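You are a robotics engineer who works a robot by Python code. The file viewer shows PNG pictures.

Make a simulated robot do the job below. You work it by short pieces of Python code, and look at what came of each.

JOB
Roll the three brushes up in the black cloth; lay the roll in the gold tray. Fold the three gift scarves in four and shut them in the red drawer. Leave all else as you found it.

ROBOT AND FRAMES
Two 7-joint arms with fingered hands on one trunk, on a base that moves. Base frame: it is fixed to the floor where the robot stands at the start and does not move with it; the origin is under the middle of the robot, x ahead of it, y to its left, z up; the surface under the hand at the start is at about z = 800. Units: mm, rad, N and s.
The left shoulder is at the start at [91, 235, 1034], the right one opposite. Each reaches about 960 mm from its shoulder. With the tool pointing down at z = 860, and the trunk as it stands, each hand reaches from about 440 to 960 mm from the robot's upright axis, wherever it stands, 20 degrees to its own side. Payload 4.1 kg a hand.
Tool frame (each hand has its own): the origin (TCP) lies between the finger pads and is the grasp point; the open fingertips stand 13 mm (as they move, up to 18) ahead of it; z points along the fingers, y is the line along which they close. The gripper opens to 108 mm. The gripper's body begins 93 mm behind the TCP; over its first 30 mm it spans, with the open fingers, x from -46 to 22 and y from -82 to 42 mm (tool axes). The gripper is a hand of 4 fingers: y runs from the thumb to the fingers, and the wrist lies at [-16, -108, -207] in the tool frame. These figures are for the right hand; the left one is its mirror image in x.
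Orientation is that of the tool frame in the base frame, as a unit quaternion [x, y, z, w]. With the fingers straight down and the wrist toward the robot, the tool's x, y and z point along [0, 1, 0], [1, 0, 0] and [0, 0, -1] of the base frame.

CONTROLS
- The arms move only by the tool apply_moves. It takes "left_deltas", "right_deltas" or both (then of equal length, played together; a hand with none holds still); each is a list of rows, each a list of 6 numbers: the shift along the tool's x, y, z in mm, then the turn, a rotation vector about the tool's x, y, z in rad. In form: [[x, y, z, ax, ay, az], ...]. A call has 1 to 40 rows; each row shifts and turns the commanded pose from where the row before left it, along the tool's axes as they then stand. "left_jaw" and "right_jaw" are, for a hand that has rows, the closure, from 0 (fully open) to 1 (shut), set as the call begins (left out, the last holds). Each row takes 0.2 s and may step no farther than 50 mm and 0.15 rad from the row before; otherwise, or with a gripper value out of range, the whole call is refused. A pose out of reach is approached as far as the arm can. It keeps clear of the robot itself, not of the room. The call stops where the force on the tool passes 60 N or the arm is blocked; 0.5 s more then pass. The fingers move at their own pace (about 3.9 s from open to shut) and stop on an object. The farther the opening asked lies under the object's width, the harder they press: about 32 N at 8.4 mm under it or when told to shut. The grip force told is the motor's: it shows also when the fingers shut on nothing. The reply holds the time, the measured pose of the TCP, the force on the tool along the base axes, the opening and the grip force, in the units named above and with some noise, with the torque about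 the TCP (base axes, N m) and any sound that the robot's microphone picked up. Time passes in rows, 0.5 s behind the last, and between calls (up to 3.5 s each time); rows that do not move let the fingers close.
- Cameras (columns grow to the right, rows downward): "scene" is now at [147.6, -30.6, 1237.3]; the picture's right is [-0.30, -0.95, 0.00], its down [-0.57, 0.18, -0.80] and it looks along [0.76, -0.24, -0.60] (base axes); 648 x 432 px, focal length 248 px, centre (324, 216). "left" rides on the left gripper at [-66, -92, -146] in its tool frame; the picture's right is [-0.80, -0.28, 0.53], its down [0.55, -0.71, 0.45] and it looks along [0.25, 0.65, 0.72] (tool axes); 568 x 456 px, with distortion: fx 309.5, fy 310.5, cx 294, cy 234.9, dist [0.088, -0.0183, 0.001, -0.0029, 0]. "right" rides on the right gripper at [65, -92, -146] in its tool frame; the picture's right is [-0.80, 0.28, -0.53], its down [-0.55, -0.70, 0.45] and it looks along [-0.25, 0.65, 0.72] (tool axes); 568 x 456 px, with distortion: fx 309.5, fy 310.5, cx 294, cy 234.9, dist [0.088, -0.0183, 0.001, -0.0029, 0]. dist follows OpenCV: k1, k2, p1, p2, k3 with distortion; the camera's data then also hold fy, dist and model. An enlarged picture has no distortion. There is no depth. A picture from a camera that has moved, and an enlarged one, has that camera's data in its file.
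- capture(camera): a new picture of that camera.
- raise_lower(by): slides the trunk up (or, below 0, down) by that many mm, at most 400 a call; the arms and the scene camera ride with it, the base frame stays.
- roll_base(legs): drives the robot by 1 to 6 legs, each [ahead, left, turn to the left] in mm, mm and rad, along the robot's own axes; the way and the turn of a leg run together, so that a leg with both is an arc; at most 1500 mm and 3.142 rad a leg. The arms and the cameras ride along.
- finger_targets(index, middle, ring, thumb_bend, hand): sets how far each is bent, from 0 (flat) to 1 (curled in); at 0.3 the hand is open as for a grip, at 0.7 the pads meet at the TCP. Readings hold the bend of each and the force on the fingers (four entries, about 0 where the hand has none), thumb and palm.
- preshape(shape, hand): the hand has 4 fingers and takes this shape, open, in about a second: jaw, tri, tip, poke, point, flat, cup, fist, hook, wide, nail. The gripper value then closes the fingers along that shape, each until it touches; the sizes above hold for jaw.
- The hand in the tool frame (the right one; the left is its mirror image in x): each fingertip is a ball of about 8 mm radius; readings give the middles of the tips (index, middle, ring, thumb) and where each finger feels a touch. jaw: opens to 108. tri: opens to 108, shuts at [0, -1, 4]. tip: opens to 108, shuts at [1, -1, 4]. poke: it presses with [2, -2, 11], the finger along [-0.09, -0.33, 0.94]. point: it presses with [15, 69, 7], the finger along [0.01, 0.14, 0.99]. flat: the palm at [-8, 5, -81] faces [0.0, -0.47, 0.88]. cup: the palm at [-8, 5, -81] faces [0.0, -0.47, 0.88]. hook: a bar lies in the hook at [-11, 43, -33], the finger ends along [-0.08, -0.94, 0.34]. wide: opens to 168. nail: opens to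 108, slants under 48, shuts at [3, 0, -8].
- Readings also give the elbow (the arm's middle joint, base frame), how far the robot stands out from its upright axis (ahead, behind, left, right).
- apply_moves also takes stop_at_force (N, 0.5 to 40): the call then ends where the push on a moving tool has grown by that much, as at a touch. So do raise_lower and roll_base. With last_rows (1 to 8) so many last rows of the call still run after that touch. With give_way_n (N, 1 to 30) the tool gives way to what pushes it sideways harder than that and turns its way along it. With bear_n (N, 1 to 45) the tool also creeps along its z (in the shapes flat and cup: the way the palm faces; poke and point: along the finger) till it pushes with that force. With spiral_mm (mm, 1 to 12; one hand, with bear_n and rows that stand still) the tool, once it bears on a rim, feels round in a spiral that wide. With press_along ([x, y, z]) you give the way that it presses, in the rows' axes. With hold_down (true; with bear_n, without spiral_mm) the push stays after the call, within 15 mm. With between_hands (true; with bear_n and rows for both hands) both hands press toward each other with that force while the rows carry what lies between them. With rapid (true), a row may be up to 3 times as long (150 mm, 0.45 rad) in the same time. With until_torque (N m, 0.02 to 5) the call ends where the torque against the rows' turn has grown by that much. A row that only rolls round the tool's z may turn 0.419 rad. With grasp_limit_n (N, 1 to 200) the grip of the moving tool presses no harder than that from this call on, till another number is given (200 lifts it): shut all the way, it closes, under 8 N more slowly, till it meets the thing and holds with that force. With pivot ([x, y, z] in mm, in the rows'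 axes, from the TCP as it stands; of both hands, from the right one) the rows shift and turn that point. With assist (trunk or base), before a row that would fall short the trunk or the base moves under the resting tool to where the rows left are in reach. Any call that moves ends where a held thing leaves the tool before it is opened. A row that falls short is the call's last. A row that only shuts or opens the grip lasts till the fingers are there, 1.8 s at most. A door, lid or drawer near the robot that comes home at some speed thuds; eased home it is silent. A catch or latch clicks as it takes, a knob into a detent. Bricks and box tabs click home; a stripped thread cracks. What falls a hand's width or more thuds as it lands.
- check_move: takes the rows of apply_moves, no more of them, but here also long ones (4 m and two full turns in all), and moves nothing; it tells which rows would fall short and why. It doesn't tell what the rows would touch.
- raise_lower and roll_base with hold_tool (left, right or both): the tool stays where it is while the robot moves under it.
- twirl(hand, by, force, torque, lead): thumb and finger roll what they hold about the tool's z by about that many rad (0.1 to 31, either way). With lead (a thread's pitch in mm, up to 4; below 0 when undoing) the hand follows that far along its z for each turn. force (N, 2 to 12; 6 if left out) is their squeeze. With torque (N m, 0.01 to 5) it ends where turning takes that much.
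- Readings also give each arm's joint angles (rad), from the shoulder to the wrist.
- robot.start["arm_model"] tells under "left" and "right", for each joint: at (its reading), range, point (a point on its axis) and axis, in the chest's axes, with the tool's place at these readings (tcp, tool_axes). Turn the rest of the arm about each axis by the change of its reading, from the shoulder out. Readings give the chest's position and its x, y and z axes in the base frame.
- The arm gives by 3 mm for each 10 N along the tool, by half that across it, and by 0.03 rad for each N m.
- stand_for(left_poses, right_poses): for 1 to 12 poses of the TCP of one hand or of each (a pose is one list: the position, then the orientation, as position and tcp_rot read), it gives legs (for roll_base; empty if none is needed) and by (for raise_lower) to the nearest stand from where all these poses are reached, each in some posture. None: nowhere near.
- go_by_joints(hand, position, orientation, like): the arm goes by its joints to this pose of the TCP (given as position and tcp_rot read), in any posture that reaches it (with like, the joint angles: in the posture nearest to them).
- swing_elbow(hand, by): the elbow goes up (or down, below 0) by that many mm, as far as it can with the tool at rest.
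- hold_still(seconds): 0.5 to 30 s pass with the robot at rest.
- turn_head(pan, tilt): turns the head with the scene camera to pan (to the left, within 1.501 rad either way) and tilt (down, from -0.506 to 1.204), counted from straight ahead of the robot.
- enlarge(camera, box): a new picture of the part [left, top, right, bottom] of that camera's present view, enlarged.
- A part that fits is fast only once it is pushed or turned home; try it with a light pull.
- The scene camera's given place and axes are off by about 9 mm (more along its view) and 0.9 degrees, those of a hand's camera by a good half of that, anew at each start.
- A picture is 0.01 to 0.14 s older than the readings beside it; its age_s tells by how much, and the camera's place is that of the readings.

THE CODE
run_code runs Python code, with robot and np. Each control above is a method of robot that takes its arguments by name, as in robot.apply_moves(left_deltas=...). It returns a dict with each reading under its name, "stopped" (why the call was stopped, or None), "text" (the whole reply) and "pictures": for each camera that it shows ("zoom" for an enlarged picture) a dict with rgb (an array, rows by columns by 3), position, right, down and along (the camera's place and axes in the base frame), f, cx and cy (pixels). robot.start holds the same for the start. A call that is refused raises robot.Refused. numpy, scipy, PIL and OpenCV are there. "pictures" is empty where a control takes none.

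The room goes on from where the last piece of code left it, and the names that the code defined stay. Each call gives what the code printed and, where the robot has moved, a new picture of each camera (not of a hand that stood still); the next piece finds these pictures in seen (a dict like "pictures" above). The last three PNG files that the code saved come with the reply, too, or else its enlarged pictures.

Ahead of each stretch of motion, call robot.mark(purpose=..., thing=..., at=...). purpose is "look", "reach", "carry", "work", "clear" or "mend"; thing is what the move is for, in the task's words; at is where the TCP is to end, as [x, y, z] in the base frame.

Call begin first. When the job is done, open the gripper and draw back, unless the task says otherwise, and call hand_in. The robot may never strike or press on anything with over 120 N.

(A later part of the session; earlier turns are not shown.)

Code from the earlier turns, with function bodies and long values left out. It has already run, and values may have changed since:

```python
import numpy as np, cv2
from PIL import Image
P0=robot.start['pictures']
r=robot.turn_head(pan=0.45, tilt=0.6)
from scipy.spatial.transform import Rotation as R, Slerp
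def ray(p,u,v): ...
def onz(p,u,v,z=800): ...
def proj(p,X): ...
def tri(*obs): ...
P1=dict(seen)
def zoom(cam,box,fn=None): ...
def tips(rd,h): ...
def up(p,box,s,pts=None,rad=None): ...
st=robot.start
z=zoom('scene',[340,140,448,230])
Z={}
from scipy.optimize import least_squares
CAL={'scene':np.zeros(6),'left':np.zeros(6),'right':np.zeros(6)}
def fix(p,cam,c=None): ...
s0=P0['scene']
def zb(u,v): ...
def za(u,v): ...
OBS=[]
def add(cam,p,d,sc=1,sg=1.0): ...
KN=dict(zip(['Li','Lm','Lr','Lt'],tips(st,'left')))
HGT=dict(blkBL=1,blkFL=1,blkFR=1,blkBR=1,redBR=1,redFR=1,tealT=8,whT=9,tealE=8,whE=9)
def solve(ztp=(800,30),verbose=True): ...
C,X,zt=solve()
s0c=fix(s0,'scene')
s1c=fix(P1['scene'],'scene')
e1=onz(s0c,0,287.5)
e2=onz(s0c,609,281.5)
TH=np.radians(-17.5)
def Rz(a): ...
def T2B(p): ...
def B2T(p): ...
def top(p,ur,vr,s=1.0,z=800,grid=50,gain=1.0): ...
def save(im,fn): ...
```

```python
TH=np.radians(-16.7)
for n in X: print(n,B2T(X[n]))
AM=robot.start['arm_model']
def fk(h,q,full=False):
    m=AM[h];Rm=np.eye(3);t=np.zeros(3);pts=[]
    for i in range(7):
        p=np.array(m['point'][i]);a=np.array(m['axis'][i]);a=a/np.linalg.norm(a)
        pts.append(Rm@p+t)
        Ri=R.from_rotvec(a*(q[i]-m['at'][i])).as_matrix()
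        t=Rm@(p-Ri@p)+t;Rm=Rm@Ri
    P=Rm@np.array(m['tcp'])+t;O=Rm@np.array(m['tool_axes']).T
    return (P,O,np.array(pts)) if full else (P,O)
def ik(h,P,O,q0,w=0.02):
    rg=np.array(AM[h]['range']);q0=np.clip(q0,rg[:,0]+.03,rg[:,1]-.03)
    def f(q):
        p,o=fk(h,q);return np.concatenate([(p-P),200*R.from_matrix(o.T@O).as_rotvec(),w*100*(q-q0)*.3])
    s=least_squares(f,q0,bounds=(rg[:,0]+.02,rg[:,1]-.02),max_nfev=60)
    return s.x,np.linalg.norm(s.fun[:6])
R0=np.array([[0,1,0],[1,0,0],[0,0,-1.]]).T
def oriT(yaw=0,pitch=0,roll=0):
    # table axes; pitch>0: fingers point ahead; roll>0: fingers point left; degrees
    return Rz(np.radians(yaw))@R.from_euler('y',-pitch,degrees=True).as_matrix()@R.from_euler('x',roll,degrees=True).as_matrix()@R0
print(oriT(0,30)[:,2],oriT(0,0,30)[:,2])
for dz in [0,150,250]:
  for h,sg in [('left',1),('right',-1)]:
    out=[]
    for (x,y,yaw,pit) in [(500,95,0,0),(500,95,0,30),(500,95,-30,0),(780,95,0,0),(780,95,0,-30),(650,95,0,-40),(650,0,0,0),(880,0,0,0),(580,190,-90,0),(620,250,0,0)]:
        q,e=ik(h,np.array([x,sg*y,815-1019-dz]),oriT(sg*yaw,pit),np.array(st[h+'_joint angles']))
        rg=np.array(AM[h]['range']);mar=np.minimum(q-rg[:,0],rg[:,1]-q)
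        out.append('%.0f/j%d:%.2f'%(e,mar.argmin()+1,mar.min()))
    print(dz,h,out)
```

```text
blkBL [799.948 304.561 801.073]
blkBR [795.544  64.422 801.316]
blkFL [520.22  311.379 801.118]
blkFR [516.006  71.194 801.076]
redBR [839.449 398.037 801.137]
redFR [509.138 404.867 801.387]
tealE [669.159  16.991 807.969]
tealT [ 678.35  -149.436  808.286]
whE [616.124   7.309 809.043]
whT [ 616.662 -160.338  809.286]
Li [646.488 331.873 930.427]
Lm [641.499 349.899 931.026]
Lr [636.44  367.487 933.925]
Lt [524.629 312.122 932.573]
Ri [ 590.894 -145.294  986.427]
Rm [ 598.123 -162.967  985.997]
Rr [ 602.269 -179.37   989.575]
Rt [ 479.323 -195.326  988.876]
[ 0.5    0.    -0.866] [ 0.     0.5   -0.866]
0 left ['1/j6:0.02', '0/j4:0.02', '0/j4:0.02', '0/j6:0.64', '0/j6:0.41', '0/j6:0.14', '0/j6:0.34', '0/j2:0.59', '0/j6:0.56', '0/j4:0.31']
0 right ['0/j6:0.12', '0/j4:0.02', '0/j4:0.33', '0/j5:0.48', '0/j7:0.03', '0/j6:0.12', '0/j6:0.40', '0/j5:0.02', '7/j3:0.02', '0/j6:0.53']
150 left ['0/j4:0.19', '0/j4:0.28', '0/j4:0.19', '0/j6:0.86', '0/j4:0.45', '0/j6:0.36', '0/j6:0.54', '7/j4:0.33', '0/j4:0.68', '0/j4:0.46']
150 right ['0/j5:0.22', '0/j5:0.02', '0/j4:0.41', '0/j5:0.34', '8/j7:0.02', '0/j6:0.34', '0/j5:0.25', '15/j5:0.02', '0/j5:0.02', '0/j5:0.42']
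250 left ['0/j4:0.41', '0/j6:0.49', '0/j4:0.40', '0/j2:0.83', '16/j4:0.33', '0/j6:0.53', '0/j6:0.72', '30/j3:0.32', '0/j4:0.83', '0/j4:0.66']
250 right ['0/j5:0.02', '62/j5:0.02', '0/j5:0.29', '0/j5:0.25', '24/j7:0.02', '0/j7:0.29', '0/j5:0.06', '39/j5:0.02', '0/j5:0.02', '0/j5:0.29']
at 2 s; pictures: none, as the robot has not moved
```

```python
S={'r':r}
def pose(h,rd=None):
    rd=rd or S['r']
    return np.array(rd[h+'_position'],float),R.from_quat(rd[h+'_tcp_rot']).as_matrix()
def rows_of(p0,O0,poses):
    out=[]
    for p,O in poses:
        out.append(list(map(float,O0.T@(p-p0)))+list(map(float,R.from_matrix(O0.T@O).as_rotvec())));p0,O0=p,O
    return out
def chk_raw(h,poses):
    rows=rows_of(*pose(h),poses)
    return robot.check_move(**{h+'_deltas':rows})
for dz in [0,120]:
  for h,sg in [('left',1),('right',-1)]:
    L=[(620,250,0,0),(650,0,0,0),(770,95,0,0),(770,95,0,-30),(620,95,0,20),(510,95,0,0),(510,95,0,25),(700,95,0,-35),(680,0,0,0),(880,0,0,20)]
    c=chk_raw(h,[(np.array([x,sg*y,815-dz]),oriT(sg*yaw,pit)) for x,y,yaw,pit in L])
    print(dz,h,c['text'])
print(c.keys())
```

```text
0 left left hand would fall short: row 7 (row 7: joint 4, 6 at its end (1 is at the shoulder); short by 3.0 mm and 0.297 rad; another posture of the arm reaches the last pose; with assist the robot looks for a place from which the rows are in reach)
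left fingertips at the last pose, as now bent (base frame): [[938.0, -8.0, 834.0], [938.0, 11.0, 834.0], [937.0, 29.0, 838.0], [823.0, 8.0, 794.0]]
0 right every row is in reach
right fingertips at the last pose, as now bent (base frame): [[937.0, 10.0, 833.0], [938.0, -9.0, 833.0], [937.0, -27.0, 837.0], [822.0, -6.0, 793.0]]
120 left every row is in reach
left fingertips at the last pose, as now bent (base frame): [[938.0, -8.0, 714.0], [938.0, 11.0, 714.0], [938.0, 29.0, 718.0], [823.0, 8.0, 674.0]]
120 right every row is in reach
right fingertips at the last pose, as now bent (base frame): [[937.0, 10.0, 713.0], [938.0, -9.0, 713.0], [937.0, -27.0, 717.0], [822.0, -7.0, 673.0]]
dict_keys(['stopped', 'text', 'every row is in reach', 'right fingertips at the last pose, as now bent (base frame)', 'pictures'])
at 2 s; pictures: scene
```

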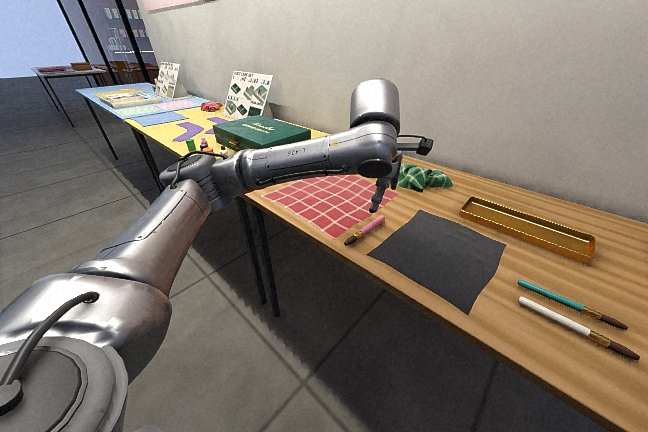

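```python
def upd(r):
    S['r']=r
    if r.get('stopped'): print('STOPPED:',r['stopped'])
    return r
def base_T(rd=None):
    x,y,a=(rd or S['r'])['robot x, y, heading'];p=B2T([x,y,0]);return p[0],p[1],np.degrees(a-TH)
def drive(u,v,hd=0,**kw):
    x,y,a=S['r']['robot x, y, heading']
    d=Rz(a).T@(T2B([u,v,0])-[x,y,0]);th=TH+np.radians(hd)-a
    V=np.eye(2) if abs(th)<1e-4 else np.array([[np.sin(th),-(1-np.cos(th))],[1-np.cos(th),np.sin(th)]])/th
    al=np.linalg.solve(V,d[:2])
    r=upd(robot.roll_base(legs=[[float(al[0]),float(al[1]),float(th)]],**kw));print('base',np.round(base_T(),1));return r
def mark(purpose,thing,pT): robot.mark(purpose=purpose,thing=thing,at=[float(round(x,1)) for x in T2B(pT)])
mark('reach','brushes',[590,375,860])
upd(robot.raise_lower(by=120))
drive(20,188)
r=upd(robot.turn_head(pan=0,tilt=0.8))
print(r['text'])
```

```text
base [ 24.3 179.    0. ]
time: 6.8
left_position: [739.9, 113.3, 1054.5]
left_tcp_rot: [0.803, 0.596, 0.0, -0.002]
left_ft_force: [0.0, -0.4, -1.7]
left_moment: [-0.01, -0.08, -0.04]
left_finger_gap: 107.6
left_grasp_force: 0.1
left_shape: jaw
left_bend: [0.3, 0.3, 0.3, 0.3]
left_finger forces: [0.0, 0.0, 0.1, 0.1, 0.0, 0.1]
left_fingertips: [[-8.8, 61.1, 4.3], [9.9, 61.5, 3.7], [28.2, 61.7, 0.8], [7.3, -61.3, 2.5]]
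left_joint angles: [1.251, 0.894, -0.859, 2.077, 0.993, -1.709, 1.271]
left_elbow: [595.0, 475.0, 1130.0]
right_position: [425.8, -271.1, 1110.3]
right_tcp_rot: [0.803, 0.596, 0.001, -0.002]
right_ft_force: [-3.2, -0.5, 1.4]
right_moment: [0.11, -0.45, -0.01]
right_finger_gap: 107.8
right_grasp_force: 0.1
right_shape: jaw
right_bend: [0.3, 0.3, 0.3, 0.3]
right_finger forces: [0.0, 0.0, 0.1, 0.0, 0.1, 0.0]
right_fingertips: [[9.0, 60.5, 3.9], [-10.0, 62.4, 4.3], [-26.9, 61.7, 0.7], [-7.2, -60.7, 1.6]]
right_joint angles: [0.82, 1.524, -0.141, 2.171, -1.655, 1.635, -2.306]
right_elbow: [97.0, -467.0, 1186.0]
trunk travel left (down, up): [-646.0, 294.0]
robot x, y, heading: [74.6, 164.4, -0.291]
stands out: [740.0, 290.0, 520.0, 680.0]
chest position: [77.1, 164.7, 1138.7]
chest axes: [[0.9575, -0.2882, -0.0037], [0.2883, 0.9576, 0.0009], [0.0033, -0.0019, 1.0]]
head pan, tilt: [0.002, 0.799]
at 7 s; pictures: scene, right, left
```

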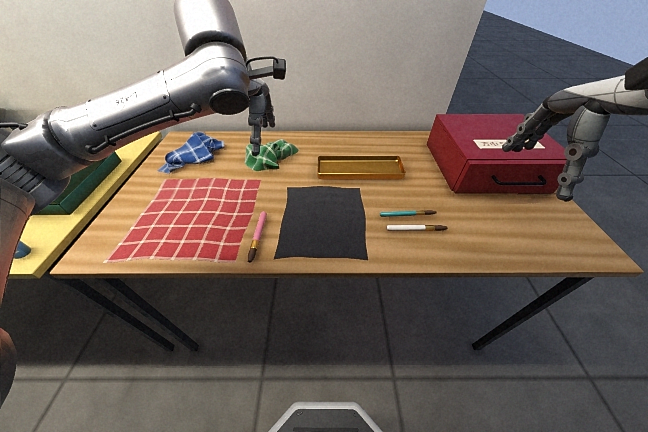

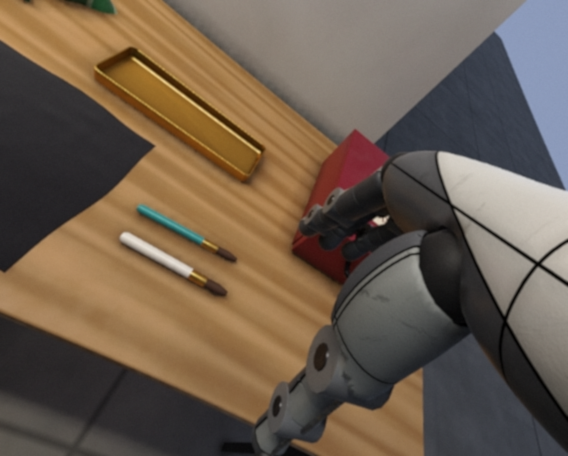

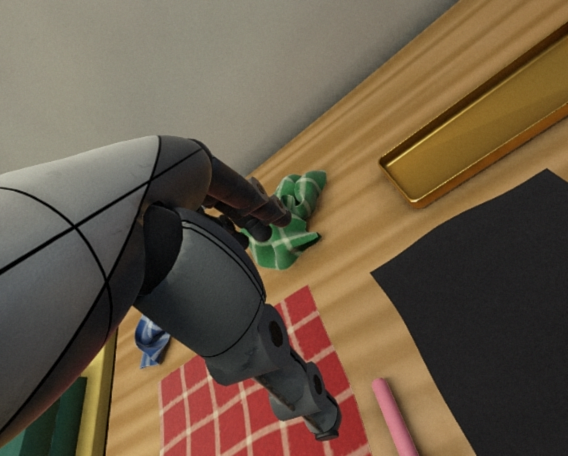

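```python
def cap(cam): return fix(robot.capture(camera=cam)['pictures'][cam],cam)
def zf(cam,box,fn=None,s=1):
    z=fix(robot.enlarge(camera=cam, box=[int(b) for b in box])['pictures']['zoom'],cam)
    if fn: save(cv2.resize(z['rgb'],None,fx=s,fy=s,interpolation=cv2.INTER_CUBIC),fn)
    return z
def zT(cam,ur,vr,zr=(800,830),fn=None,s=1):
    p=cap(cam)
    uv=proj(p,T2B([[u,v,zz] for u in ur for v in vr for zz in zr]))
    H,W=p['rgb'].shape[:2]
    box=[max(0,uv[:,0].min()),max(0,uv[:,1].min()),min(W,uv[:,0].max()),min(H,uv[:,1].max())]
    return zf(cam,box,fn,s)
def pT(p,u,v,z=800): return B2T(onz(p,u,v,z))
z1=zT('scene',(490,820),(-180,420))
save(top(z1,(480,830),(-190,430),2,z=809),'a.png')
z2=zT('scene',(740,1050),(-560,-220),(800,930),'b.png',2)
z3=zT('scene',(850,1130),(280,830),(800,850),'c.png',2)
ZD=z2
```

```text
at 7 s; pictures: a.png, b.png, c.png
```

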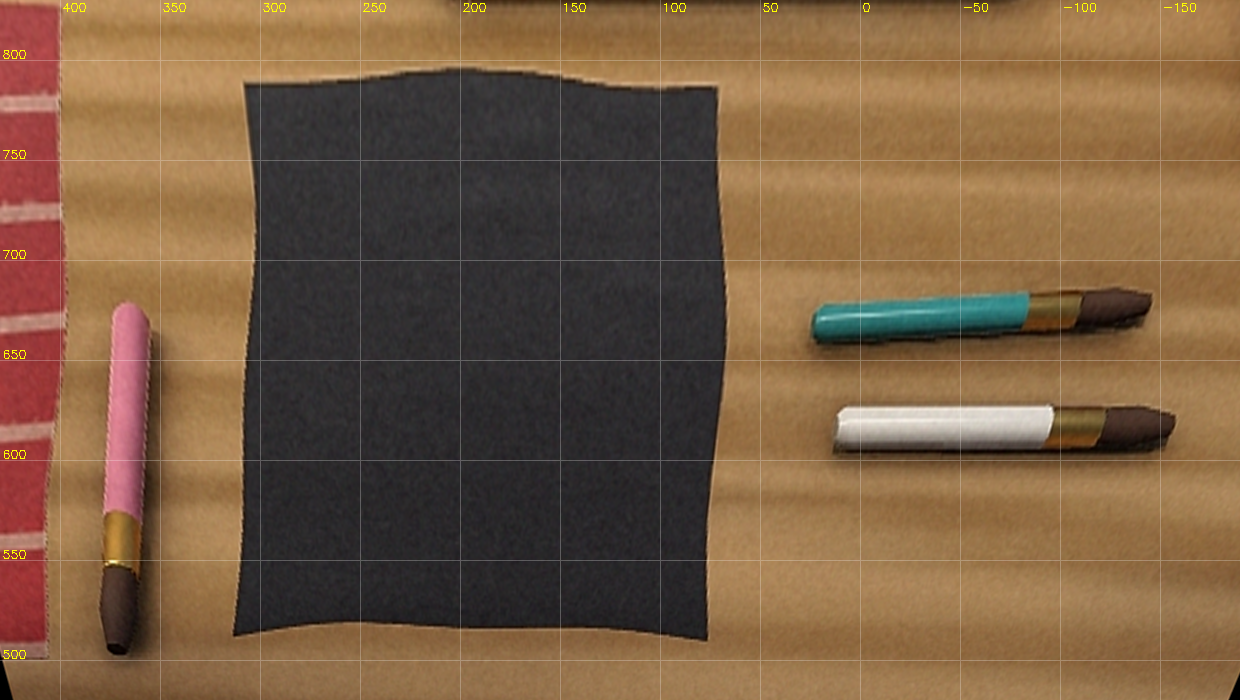

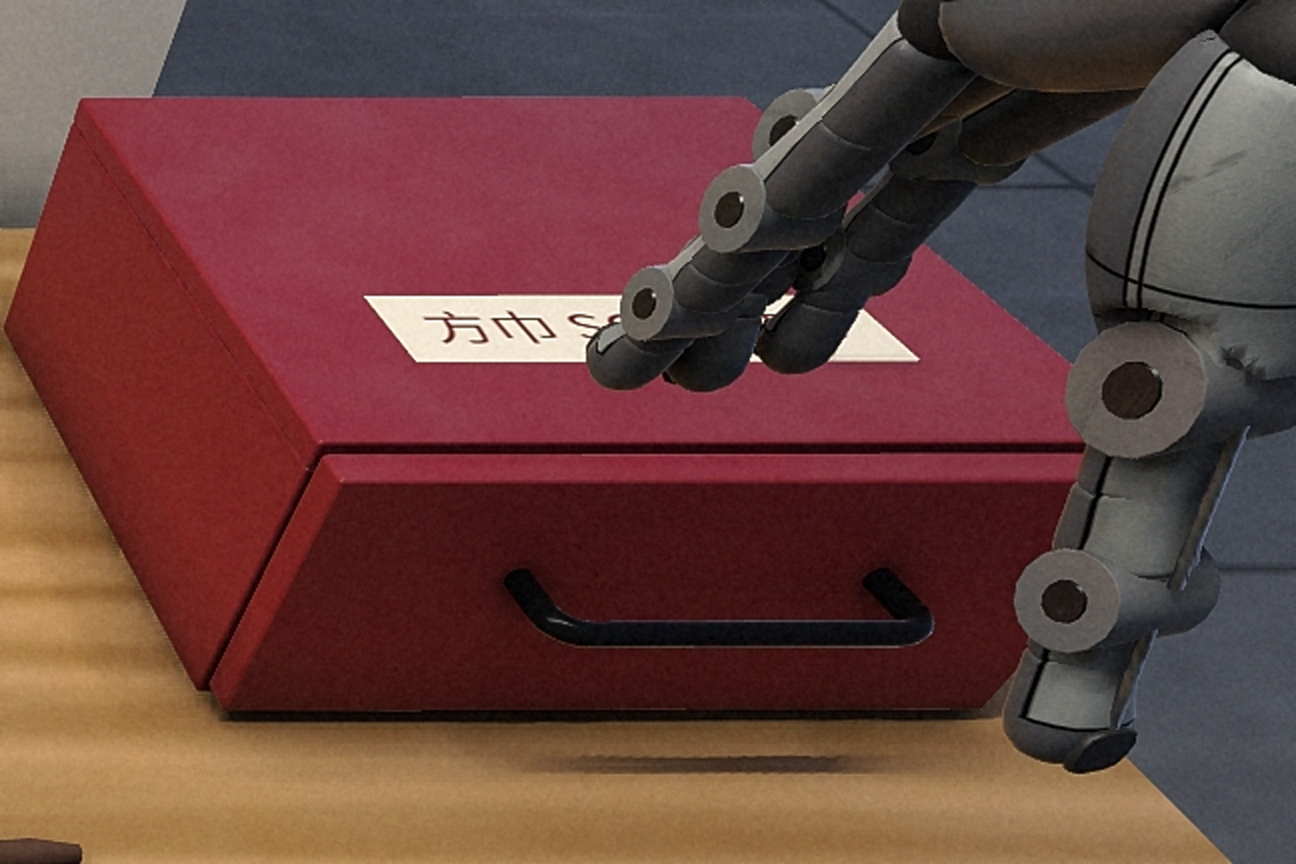

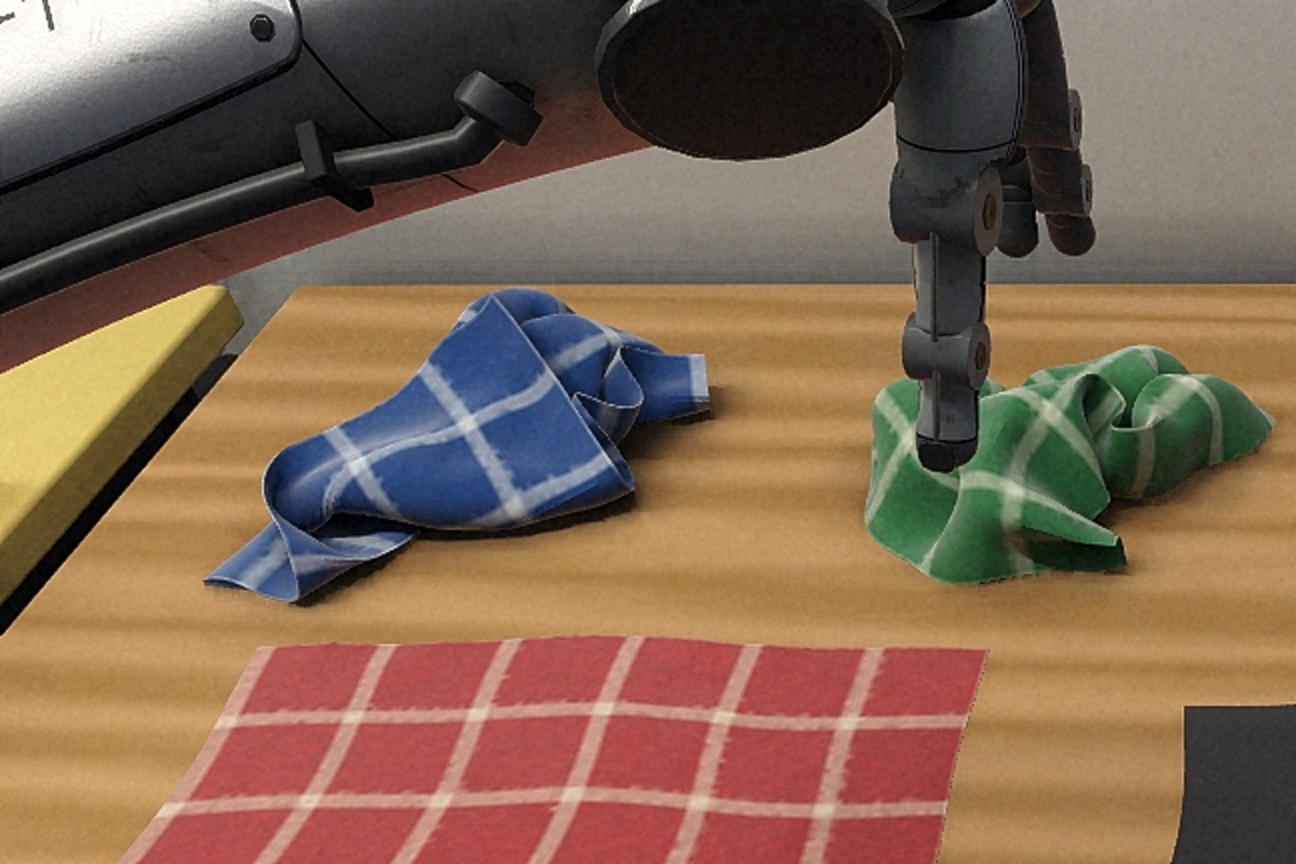

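```python
from scipy.interpolate import PchipInterpolator, CubicSpline
def poseT(h,rd=None):
    p,O=pose(h,rd);return B2T(p),Rz(TH).T@O
def ypr(O):
    a=R.from_matrix(O@R0.T).as_euler('ZYX',degrees=True);return np.array([a[0],-a[1],a[2]])
def W(u,v,z,yaw=0,pitch=0,roll=0): return (np.array([u,v,z],float),oriT(yaw,pitch,roll))
def dense(start,wps,smooth=True,N=400):
    ps=np.array([start[0]]+[w[0] for w in wps]);Os=R.from_matrix([start[1]]+[w[1] for w in wps])
    d=np.maximum(np.linalg.norm(np.diff(ps,axis=0),axis=1),300*(Os[:-1].inv()*Os[1:]).magnitude())+1e-3
    t=np.concatenate([[0],np.cumsum(d)]);tt=np.linspace(0,t[-1],N)
    if smooth and len(ps)>2: P=PchipInterpolator(t,ps)(tt)
    else: P=np.stack([np.interp(tt,t,ps[:,i]) for i in range(3)],1)
    Q=Slerp(t,Os)(np.clip(tt,0,t[-1]))
    ds=np.maximum(np.linalg.norm(np.diff(P,axis=0),axis=1),300*(Q[:-1].inv()*Q[1:]).magnitude())+1e-9
    s=np.concatenate([[0],np.cumsum(ds)])
    return s,P,Q
def prof(n,ease=True):
    w=np.ones(n)
    if ease and n>=4:
        k=min(3,n//2);rp=(np.arange(k)+1)/(k+1);w[:k]=rp;w[-k:]=np.minimum(w[-k:],rp[::-1])
    return np.cumsum(w)/w.sum(),w.max()/w.sum()
def plan(wl=None,wr=None,step=40,n=None,smooth=True,ease=True,tail=0,starts={}):
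    D={h:dense(starts.get(h) or poseT(h),w,smooth) for h,w in (('left',wl),('right',wr)) if w}
    L=max(d[0][-1] for d in D.values())
    if n is None:
        n=1
        while prof(n,ease)[1]*L>step: n+=1
    f=prof(n,ease)[0];out={}
    for h,(s,P,Q) in D.items():
        ss=np.clip(f*s[-1],0,s[-1]);Pi=np.stack([np.interp(ss,s,P[:,i]) for i in range(3)],1);Qi=Slerp(s,Q)(ss).as_matrix()
        out[h+'_deltas']=rows_of(*(starts.get(h) or poseT(h)),list(zip(Pi,Qi)))+[[0.]*6]*tail
    return out
def show(hs=('left','right'),rd=None):
    rd=rd or S['r']
    for h in hs:
        p,O=poseT(h,rd);tp=B2T(tips(rd,h))
        print(h,np.round(p,1),'ypr',np.round(ypr(O),1),'F',np.round(B2T(rd[h+'_ft_force']),1),'gap',rd[h+'_finger_gap'],'grip',rd[h+'_grasp_force'],'ff',rd[h+'_finger forces'],'tipz',np.round(tp[:,2],1))
def go(wl=None,wr=None,jl=None,jr=None,step=40,n=None,smooth=True,ease=True,tail=0,check=True,quiet=False,**kw):
    a=plan(wl,wr,step,n,smooth,ease,tail)
    N=len(next(iter(a.values())))
    if check and N<=40:
        c=robot.check_move(**a)
        if 'short' in c['text'] and 'assist' not in kw: print(c['text']);raise RuntimeError('would fall short')
    if jl is not None: kw['left_jaw']=float(jl)
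    if jr is not None: kw['right_jaw']=float(jr)
    for i in range(0,N,40):
        r=upd(robot.apply_moves(**{k:v[i:i+40] for k,v in a.items()},**kw))
        if r['stopped']: break
    snd=[l for l in r['text'].split('\n') if 'sound' in l or 'heard' in l or 'short' in l]
    if snd: print(snd)
    if not quiet: show([k[:-7] for k in a])
    return r
def rel(h,du=0,dv=0,dz=0):
    p,O=poseT(h);return (p+[du,dv,dz],O)
mark('reach','pink and white brushes',[588,368,850])
r=go([W(588,368,850,-91.8)],[W(616,-72,850,0)],jl=.66,jr=.66)
print(r['left_fingertips'],r['right_fingertips'],r['left_joint angles'],r['right_joint angles'])
```

```text
left [587.  368.2 850.3] ypr [-91.8  -0.    0. ] F [-0.2 -0.7  0.3] gap 37.4 grip 0.0 ff [0.0, 0.1, 0.0, 0.0, 0.0, 0.0] tipz [846.1 846.8 850.4 847.5]
right [615.2 -71.5 850.8] ypr [-0.1 -0.1  0.1] F [-2.6 -1.9  0. ] gap 39.2 grip 0.1 ff [0.0, 0.0, 0.1, 0.1, 0.1, 0.0] tipz [846.7 846.7 850.4 847.7]
[[-7.5, 26.0, 4.2], [9.5, 25.6, 3.5], [27.0, 26.9, -0.1], [1.7, -25.7, 2.8]] [[9.0, 26.5, 4.1], [-9.9, 26.6, 4.0], [-26.9, 27.3, 0.3], [-2.0, -27.6, 3.1]] [0.848, 1.051, -0.805, 1.979, 1.717, -1.173, -0.661] [0.695, 1.059, -0.588, 1.981, -2.33, 1.375, -2.276]
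at 11 s; pictures: scene, right, left
```

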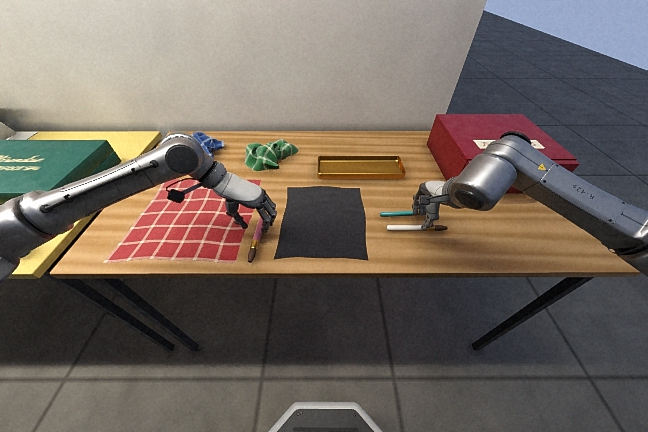

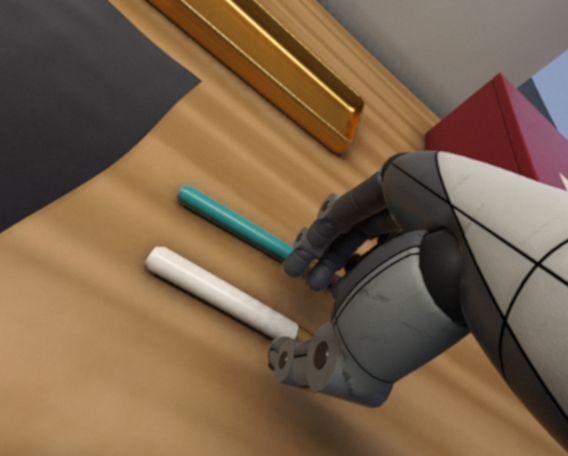

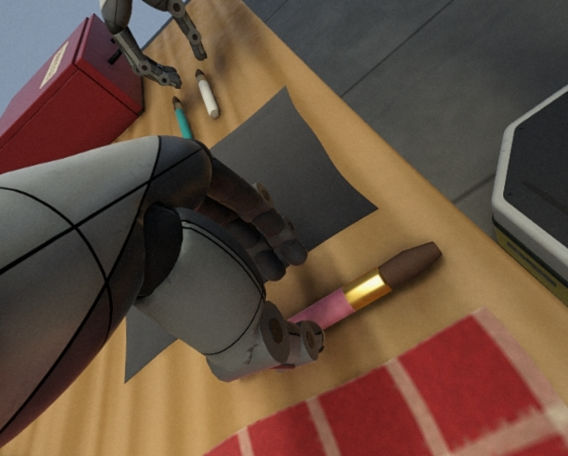

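```python
def overlay(im,ur,vr,s,hs=('left','right')):
    for h in hs:
        for t in B2T(tips(S['r'],h)):
            cv2.circle(im,(int((vr[1]-t[1])*s),int((ur[1]-t[0])*s)),int(8*s),(0,255,0),1)
    return im
def view(cam,ur,vr,s=2,z=800,grid=20,zoomed=False,gain=1.0,ov=True):
    p=zT(cam,ur,vr,(z,z+5)) if zoomed else cap(cam)
    im=top(p,ur,vr,s,z,grid,gain)
    return overlay(im,ur,vr,s) if ov else im
save(np.hstack([view('left',(490,720),(280,440),3,809),view('right',(540,770),(-160,80),3,809)]),'a.png')
```

```text
at 11 s; pictures: a.png
```

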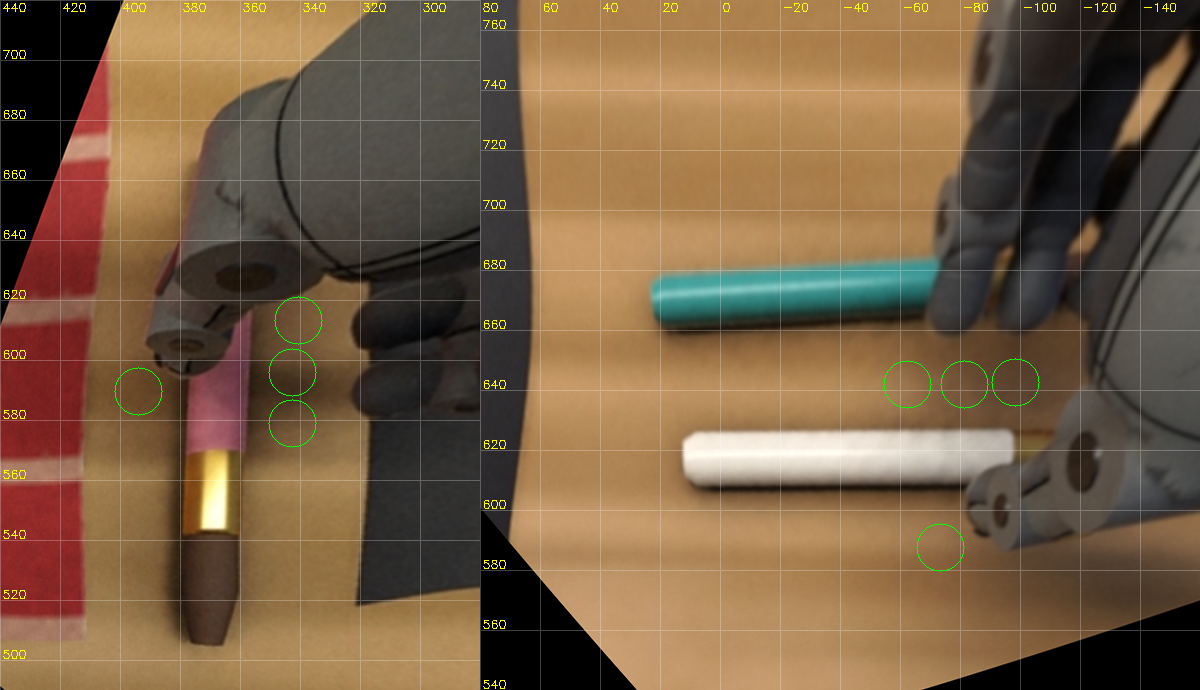

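```python
mark('reach','pink and white brushes',[588,368,813])
go([W(588,368,821,-91.8)],[W(617.5,-71,821,0)],n=3,quiet=True)
r=go([W(588,368,811,-91.8)],[W(617.5,-71,811,0)],n=5,ease=False,stop_at_force=5,tail=0)
print(r['text'])
```

```text
STOPPED: stopped in row 5 (right hand): the force on the tool changed by as much as was asked; the commanded pose now lies on the row's line, as far along as the tool got
left [587.8 368.  812.6] ypr [-91.8  -0.    0. ] F [-0.4 -0.4 -0.5] gap 37.4 grip 0.0 ff [0.1, 0.1, 0.1, 0.0, 0.0, 0.0] tipz [808.4 809.1 812.7 809.8]
right [617.4 -70.7 813.3] ypr [ 0.1  0.  -0.2] F [-1.6 -1.3  0.8] gap 31.5 grip 10.1 ff [0.0, 0.1, 0.0, 0.0, 0.2, 0.0] tipz [810.  810.1 813.1 813.4]
time: 13.7
left_position: [668.8, 183.6, 812.6]
left_tcp_rot: [0.987, -0.161, 0.0, 0.0]
left_ft_force: [-0.5, -0.3, -0.5]
left_moment: [0.09, 0.07, 0.19]
left_finger_gap: 37.4
left_grasp_force: 0.0
left_shape: jaw
left_bend: [0.56, 0.57, 0.56, 0.56]
left_finger forces: [0.1, 0.1, 0.1, 0.0, 0.0, 0.0]
left_fingertips: [[-7.5, 26.0, 4.2], [9.5, 25.6, 3.5], [27.0, 26.9, -0.1], [1.7, -25.7, 2.8]]
left_joint angles: [0.813, 1.025, -0.852, 1.944, 1.676, -1.129, -0.703]
left_elbow: [528.9, 572.0, 1032.0]
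right_position: [571.1, -245.1, 813.3]
right_tcp_rot: [0.802, 0.598, -0.001, 0.001]
right_ft_force: [-1.9, -0.8, 0.8]
right_moment: [0.14, -0.33, 0.09]
right_finger_gap: 31.5
right_grasp_force: 10.1
right_shape: jaw
right_bend: [0.63, 0.6, 0.56, 0.61]
right_finger forces: [0.0, 0.1, 0.0, 0.0, 0.2, 0.0]
right_fingertips: [[7.5, 19.0, 3.3], [-10.1, 22.8, 3.2], [-26.9, 27.3, 0.3], [0.0, -13.1, -0.1]]
right_joint angles: [0.644, 1.025, -0.614, 1.95, -2.398, 1.321, -2.286]
right_elbow: [191.0, -426.0, 1001.0]
left joints allow a turn about the tool's z of: [2.793, -2.967]
right joints allow a turn about the tool's z of: [5.411, -0.524]
trunk travel left (down, up): [-646.0, 294.0]
robot x, y, heading: [74.7, 164.4, -0.291]
stands out: [660.0, 290.0, 600.0, 620.0]
chest position: [77.6, 165.4, 1139.3]
chest axes: [[0.9576, -0.2882, -0.0039], [0.2882, 0.9576, 0.0001], [0.0037, -0.0012, 1.0]]
head pan, tilt: [0.002, 0.799]
stopped in row 5 (right hand): the force on the tool changed by as much as was asked; the commanded pose now lies on the row's line, as far along as the tool got
at 14 s; pictures: scene, right, left
```

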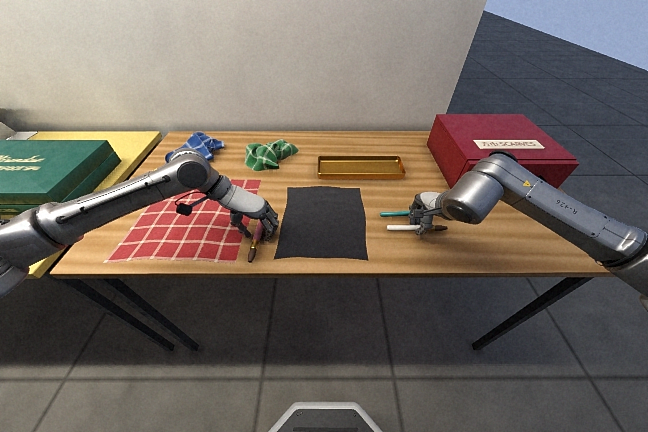

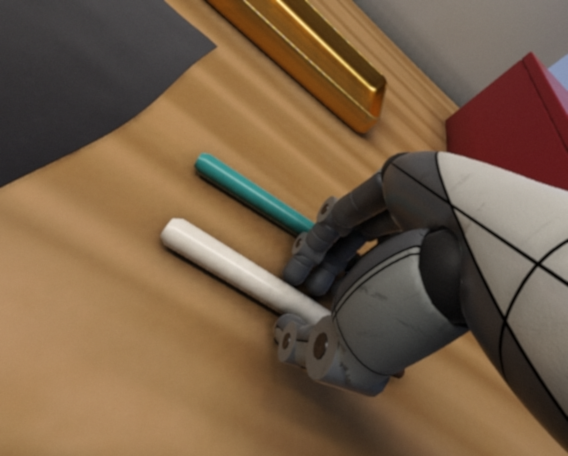

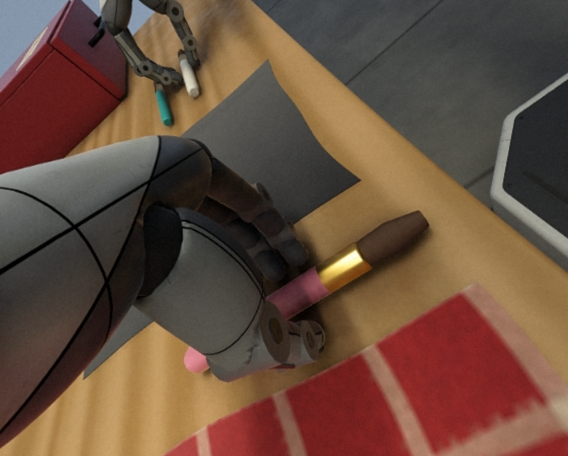

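```python
Z6=[0.]*6
r=upd(robot.apply_moves(left_deltas=[[0,0,-.7,0,0,0]]+[Z6]*4,right_deltas=[[0,0,-.7,0,0,0]]+[Z6]*4,left_jaw=1,right_jaw=1,grasp_limit_n=10))
show();print(r['left_fingertips'],r['right_fingertips'])
mark('carry','pink and white brushes',[660,192,860])
r=go([rel('left',dz=35)],[rel('right',dz=35)],n=4)
print(r['left_fingertips'],r['right_fingertips'])
```

```text
left [587.9 367.9 814.4] ypr [-91.7  -0.    0. ] F [-0.8 -1.6  1.7] gap 9.9 grip 10.1 ff [6.1, 3.3, 2.0, 0.1, 10.7, 0.1] tipz [810.1 808.9 813.3 811.3]
right [618.2 -70.8 814.3] ypr [ 0.1  0.  -0.2] F [-1.8 -1.6  2.3] gap 9.7 grip 9.9 ff [5.4, 2.9, 1.8, 0.0, 9.9, 0.0] tipz [809.9 810.5 813.2 811.4]
[[-8.7, 11.2, 4.3], [9.4, 11.5, 5.5], [26.2, 8.7, 1.1], [0.5, -18.2, 3.1]] [[9.2, 10.2, 4.4], [-9.9, 8.5, 3.8], [-26.9, 6.5, 1.2], [-0.5, -19.0, 2.9]]
left [587.9 368.2 848.6] ypr [-91.8  -0.    0. ] F [-0.7 -0.6 -0.4] gap 9.5 grip 9.9 ff [5.6, 3.1, 1.9, 0.0, 10.4, 0.1] tipz [844.3 843.1 847.5 845.5]
right [618.  -70.4 849.4] ypr [ 0.1  0.  -0.2] F [-1.6 -0.2  1.5] gap 9.0 grip 10.0 ff [5.4, 2.7, 1.7, 0.0, 10.1, 0.0] tipz [845.  845.6 848.3 846.5]
[[-8.7, 11.2, 4.3], [9.4, 11.5, 5.5], [26.2, 8.7, 1.1], [0.5, -18.2, 3.1]] [[9.2, 10.2, 4.4], [-9.9, 8.5, 3.8], [-26.9, 6.5, 1.2], [0.4, -16.6, 2.9]]
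at 18 s; pictures: scene, right, left
```

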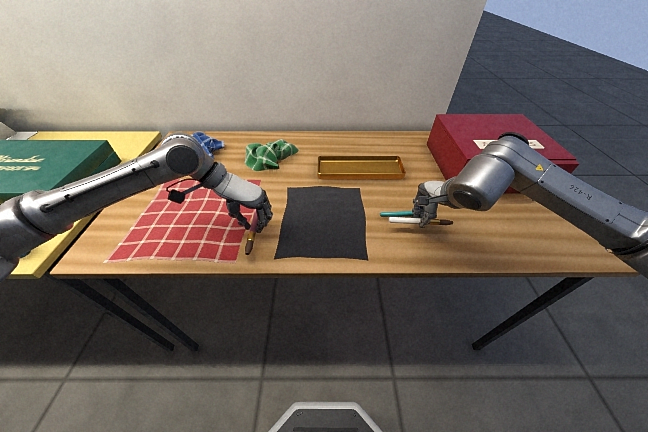

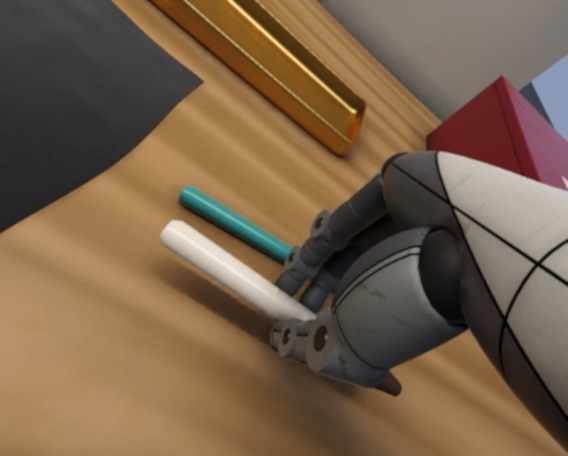

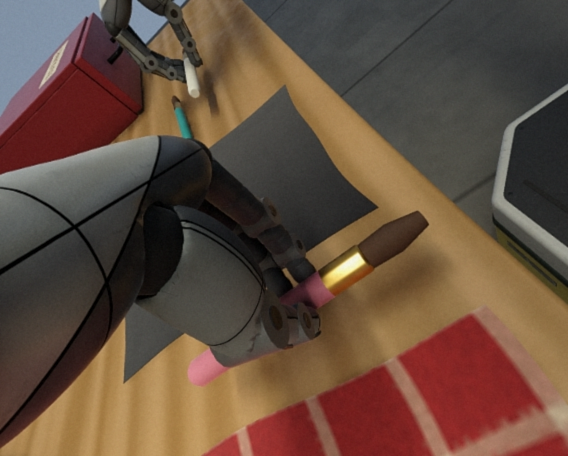

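```python
save(np.hstack([view('left',(490,720),(280,440),3,844),view('right',(540,770),(-180,80),3,844)]),'a.png')
save(view('scene',(480,830),(-190,430),2,844,50,True),'b.png')
```

```text
at 18 s; pictures: a.png, b.png
```

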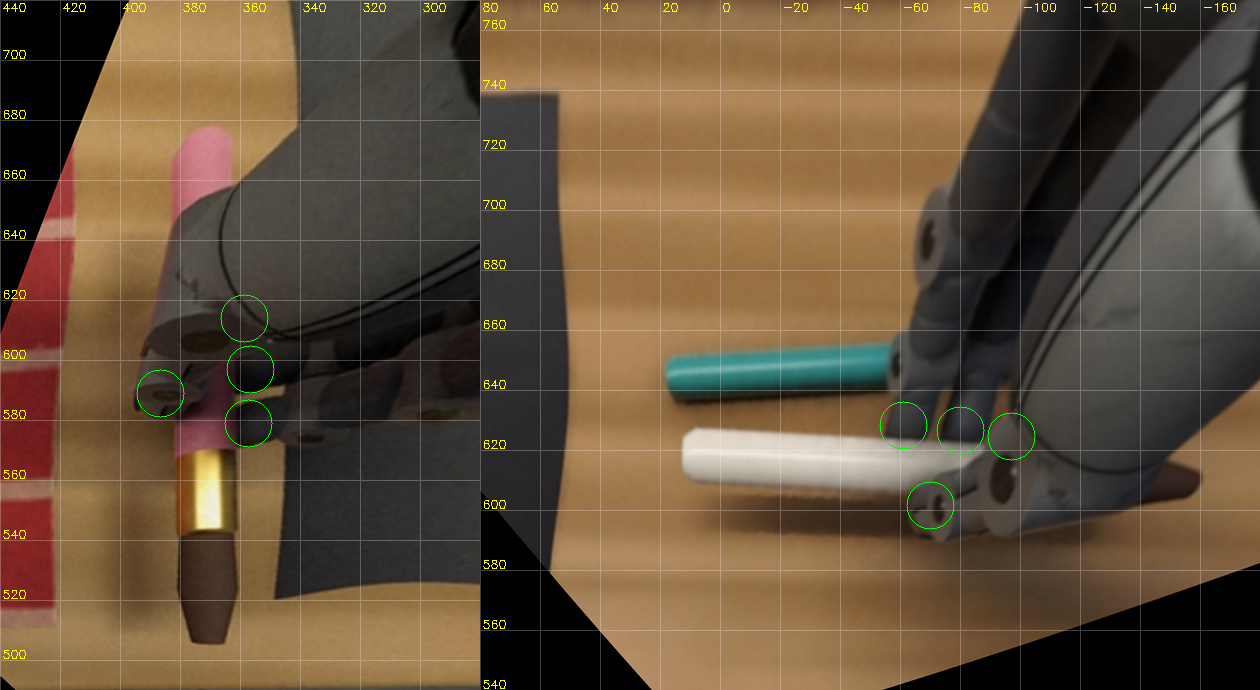

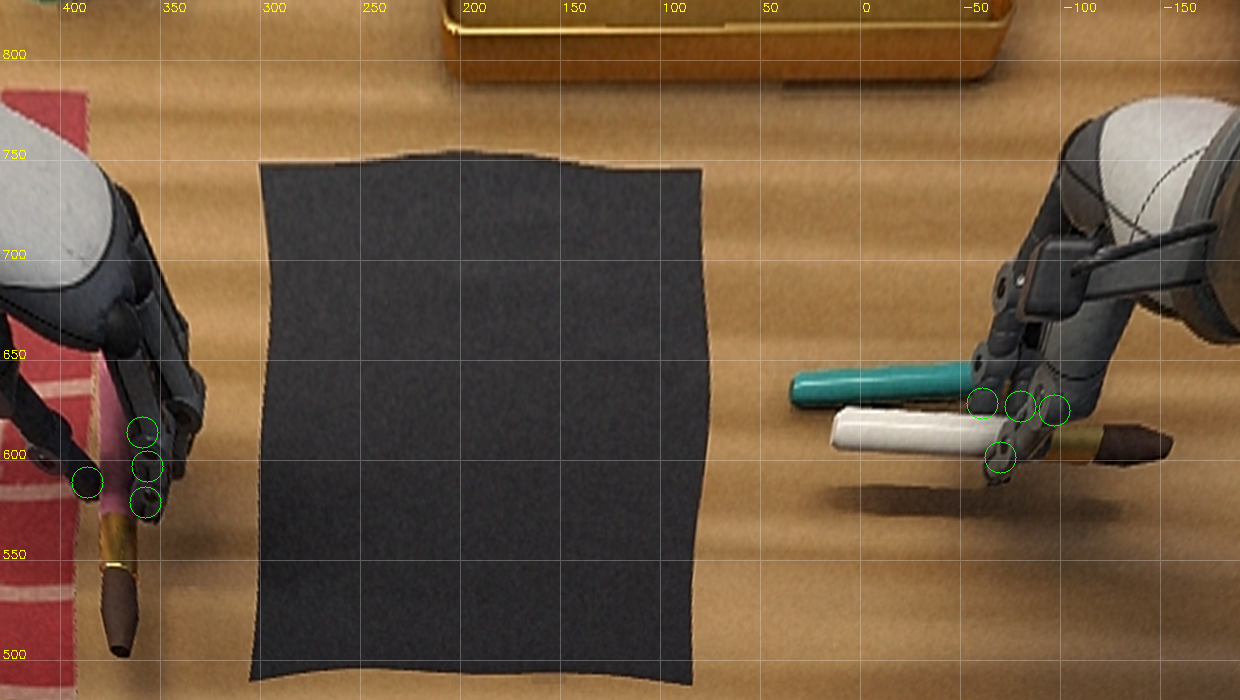

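```python
mark('carry','white brush',[671,192.5,816])
go(None,[W(660,150,850,3),W(671,192.5,824,3)],quiet=True)
r=go(None,[W(671,192.5,815.5,3)],n=3,ease=False)
mark('clear','white brush',[671,192.5,860])
r=upd(robot.apply_moves(right_deltas=[Z6]*3,right_jaw=.76));show(['right']);print(r['right_fingertips'])
```

```text
right [670.7 192.  815.3] ypr [ 2.9 -0.3  0.2] F [-1.4 -3.3  0.1] gap 9.5 grip 10.1 ff [5.3, 2.4, 1.7, 0.1, 9.4, 0.0] tipz [810.9 811.4 814.  812.8]
right [670.8 192.1 815.5] ypr [ 2.9 -0.3  0.2] F [-1.5 -3.5  0.5] gap 24.6 grip 0.1 ff [0.0, 0.0, 0.1, 0.0, 0.0, 0.1] tipz [811.2 811.9 814.3 812.6]
[[9.3, 20.1, 4.2], [-9.4, 21.4, 3.5], [-28.0, 21.0, 1.0], [-0.4, -21.6, 3.0]]
at 24 s; pictures: scene, right
```

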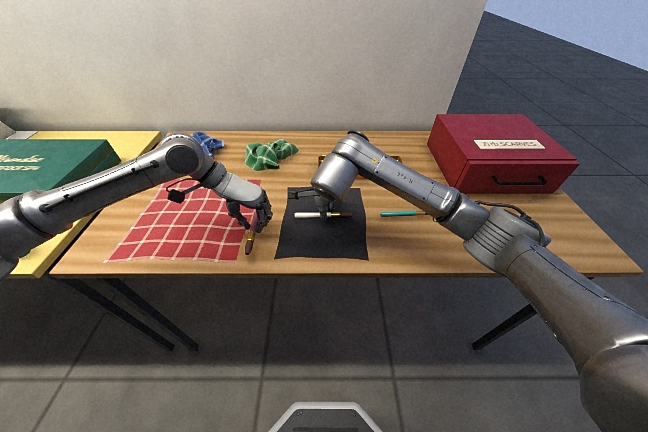

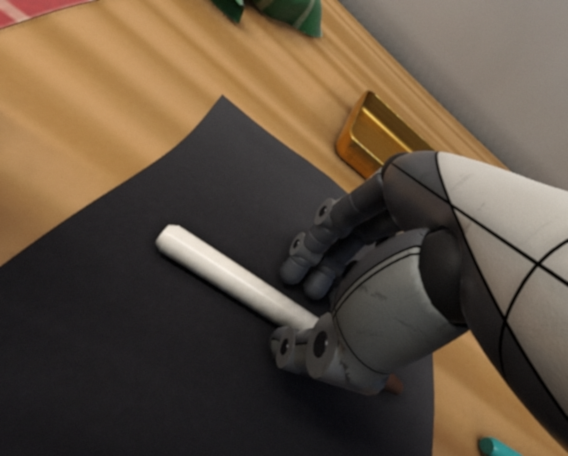

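```python
mark('carry','pink brush',[711,186,840])
r=go([W(640,330,860,-65),W(711,186,842,-2.6)],[W(671,190,848,3),W(673,60,862,3),W(674,-58,840,3.4)],jr=.68)
save(np.hstack([view('left',(620,820),(60,320),2.5,810),view('right',(600,800),(-160,80),2.5,808)]),'a.png')
```

```text
left [711.2 184.9 842.5] ypr [-2.3  0.1 -0.1] F [-0.2 -0.2 -0.5] gap 9.9 grip 10.0 ff [6.0, 2.4, 1.8, 0.0, 9.9, 0.0] tipz [836.7 837.8 842.7 840. ]
right [674.5 -57.8 841.5] ypr [ 3.8  0.  -0.2] F [-2.3 -2.6 -0.7] gap 31.2 grip 0.0 ff [0.0, 0.0, 0.1, 0.0, 0.0, 0.1] tipz [837.5 837.4 840.2 839. ]
at 29 s; pictures: scene, right, left, a.png
```

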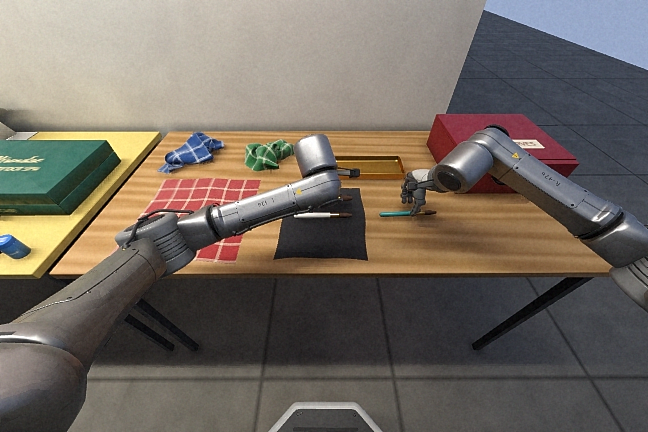

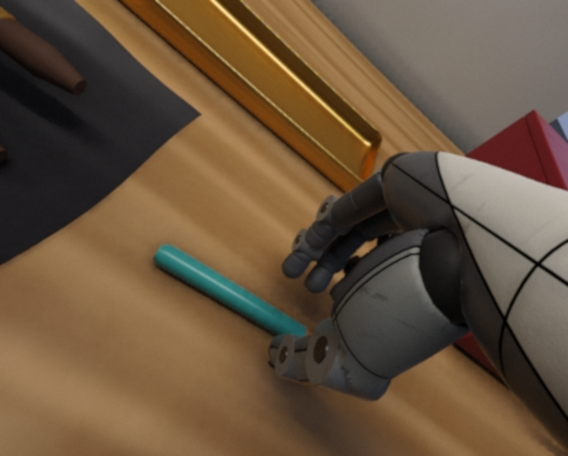

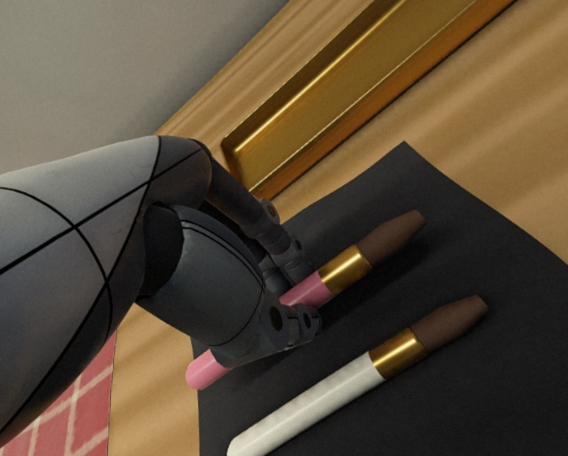

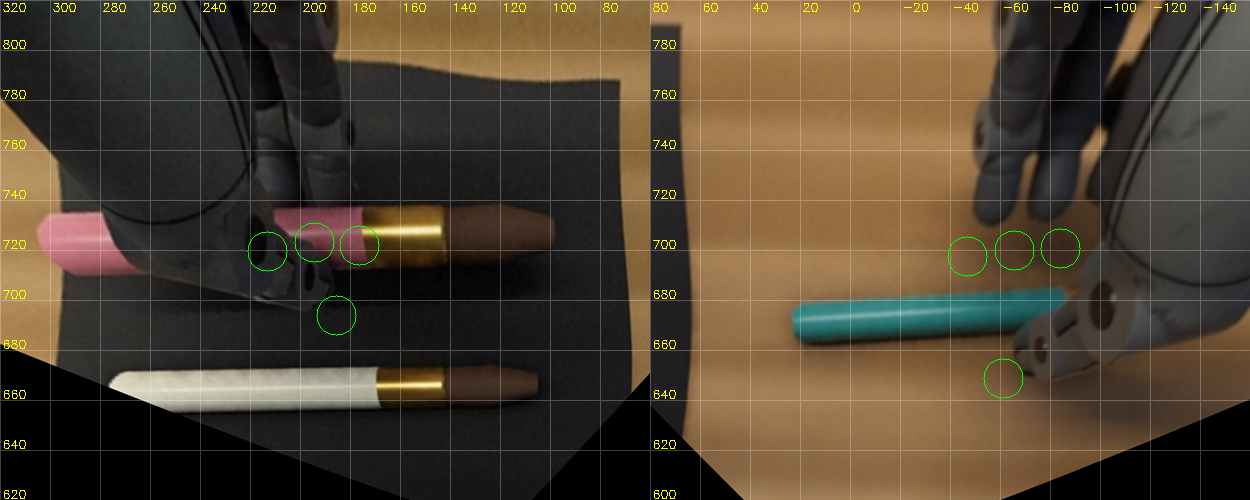

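```python
mark('carry','pink brush',[712,186,816])
go([W(712,186,815.5,-2.8)],[W(675,-58,814.6,3.6)],n=4)
r=upd(robot.apply_moves(left_deltas=[Z6]*5,right_deltas=[Z6]*5,left_jaw=.76,right_jaw=1));show()
mark('work','brushes',[688,188,818])
r=go([W(712,186,842,-1)],[rel('right',dz=35)],n=4)
save(np.hstack([view('left',(620,820),(60,320),2.5,810),view('right',(600,800),(-160,80),2.5,843)]),'a.png')
print(r['right_fingertips'])
```

```text
left [712.  185.8 815.7] ypr [-2.7 -0.   0. ] F [-1.5 -0.3 -1. ] gap 9.0 grip 10.4 ff [5.9, 2.4, 1.5, 0.1, 9.8, 0.0] tipz [809.9 811.  816.1 811.5]
right [674.6 -57.4 814.3] ypr [ 3.3 -0.1 -0.1] F [-0.6 -3.1  2. ] gap 31.2 grip 0.0 ff [0.0, 0.0, 0.1, 0.1, 0.0, 0.0] tipz [810.3 810.2 812.9 811.8]
left [712.  185.9 815.9] ypr [-2.7 -0.   0. ] F [-1.5 -0.5 -0.8] gap 27.3 grip 0.1 ff [0.2, 0.0, 0.0, 0.0, 0.0, 0.1] tipz [811.9 811.7 814.5 812.5]
right [674.7 -57.5 815. ] ypr [ 3.3 -0.1 -0.1] F [-0.2 -3.   3.6] gap 6.6 grip 9.9 ff [6.4, 1.4, 1.6, 0.1, 9.6, 0.0] tipz [809.6 810.4 813.4 812.5]
left [712.  186.2 841.2] ypr [-1.5 -0.   0.2] F [-0.2 -1.7 -0.8] gap 27.3 grip 0.1 ff [0.0, 0.0, 0.0, 0.0, 0.0, 0.0] tipz [837.2 837.  839.9 837.8]
right [675.3 -57.6 849.3] ypr [ 3.3 -0.1 -0.1] F [-0.9 -1.   0. ] gap 6.4 grip 9.9 ff [6.4, 1.5, 1.2, 0.0, 8.8, 0.1] tipz [844.  845.9 849.4 846.8]
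[[8.6, 10.7, 5.3], [-10.0, 11.6, 3.4], [-27.2, 7.9, -0.1], [0.2, -13.1, 2.5]]
at 34 s; pictures: scene, right, left, a.png
```

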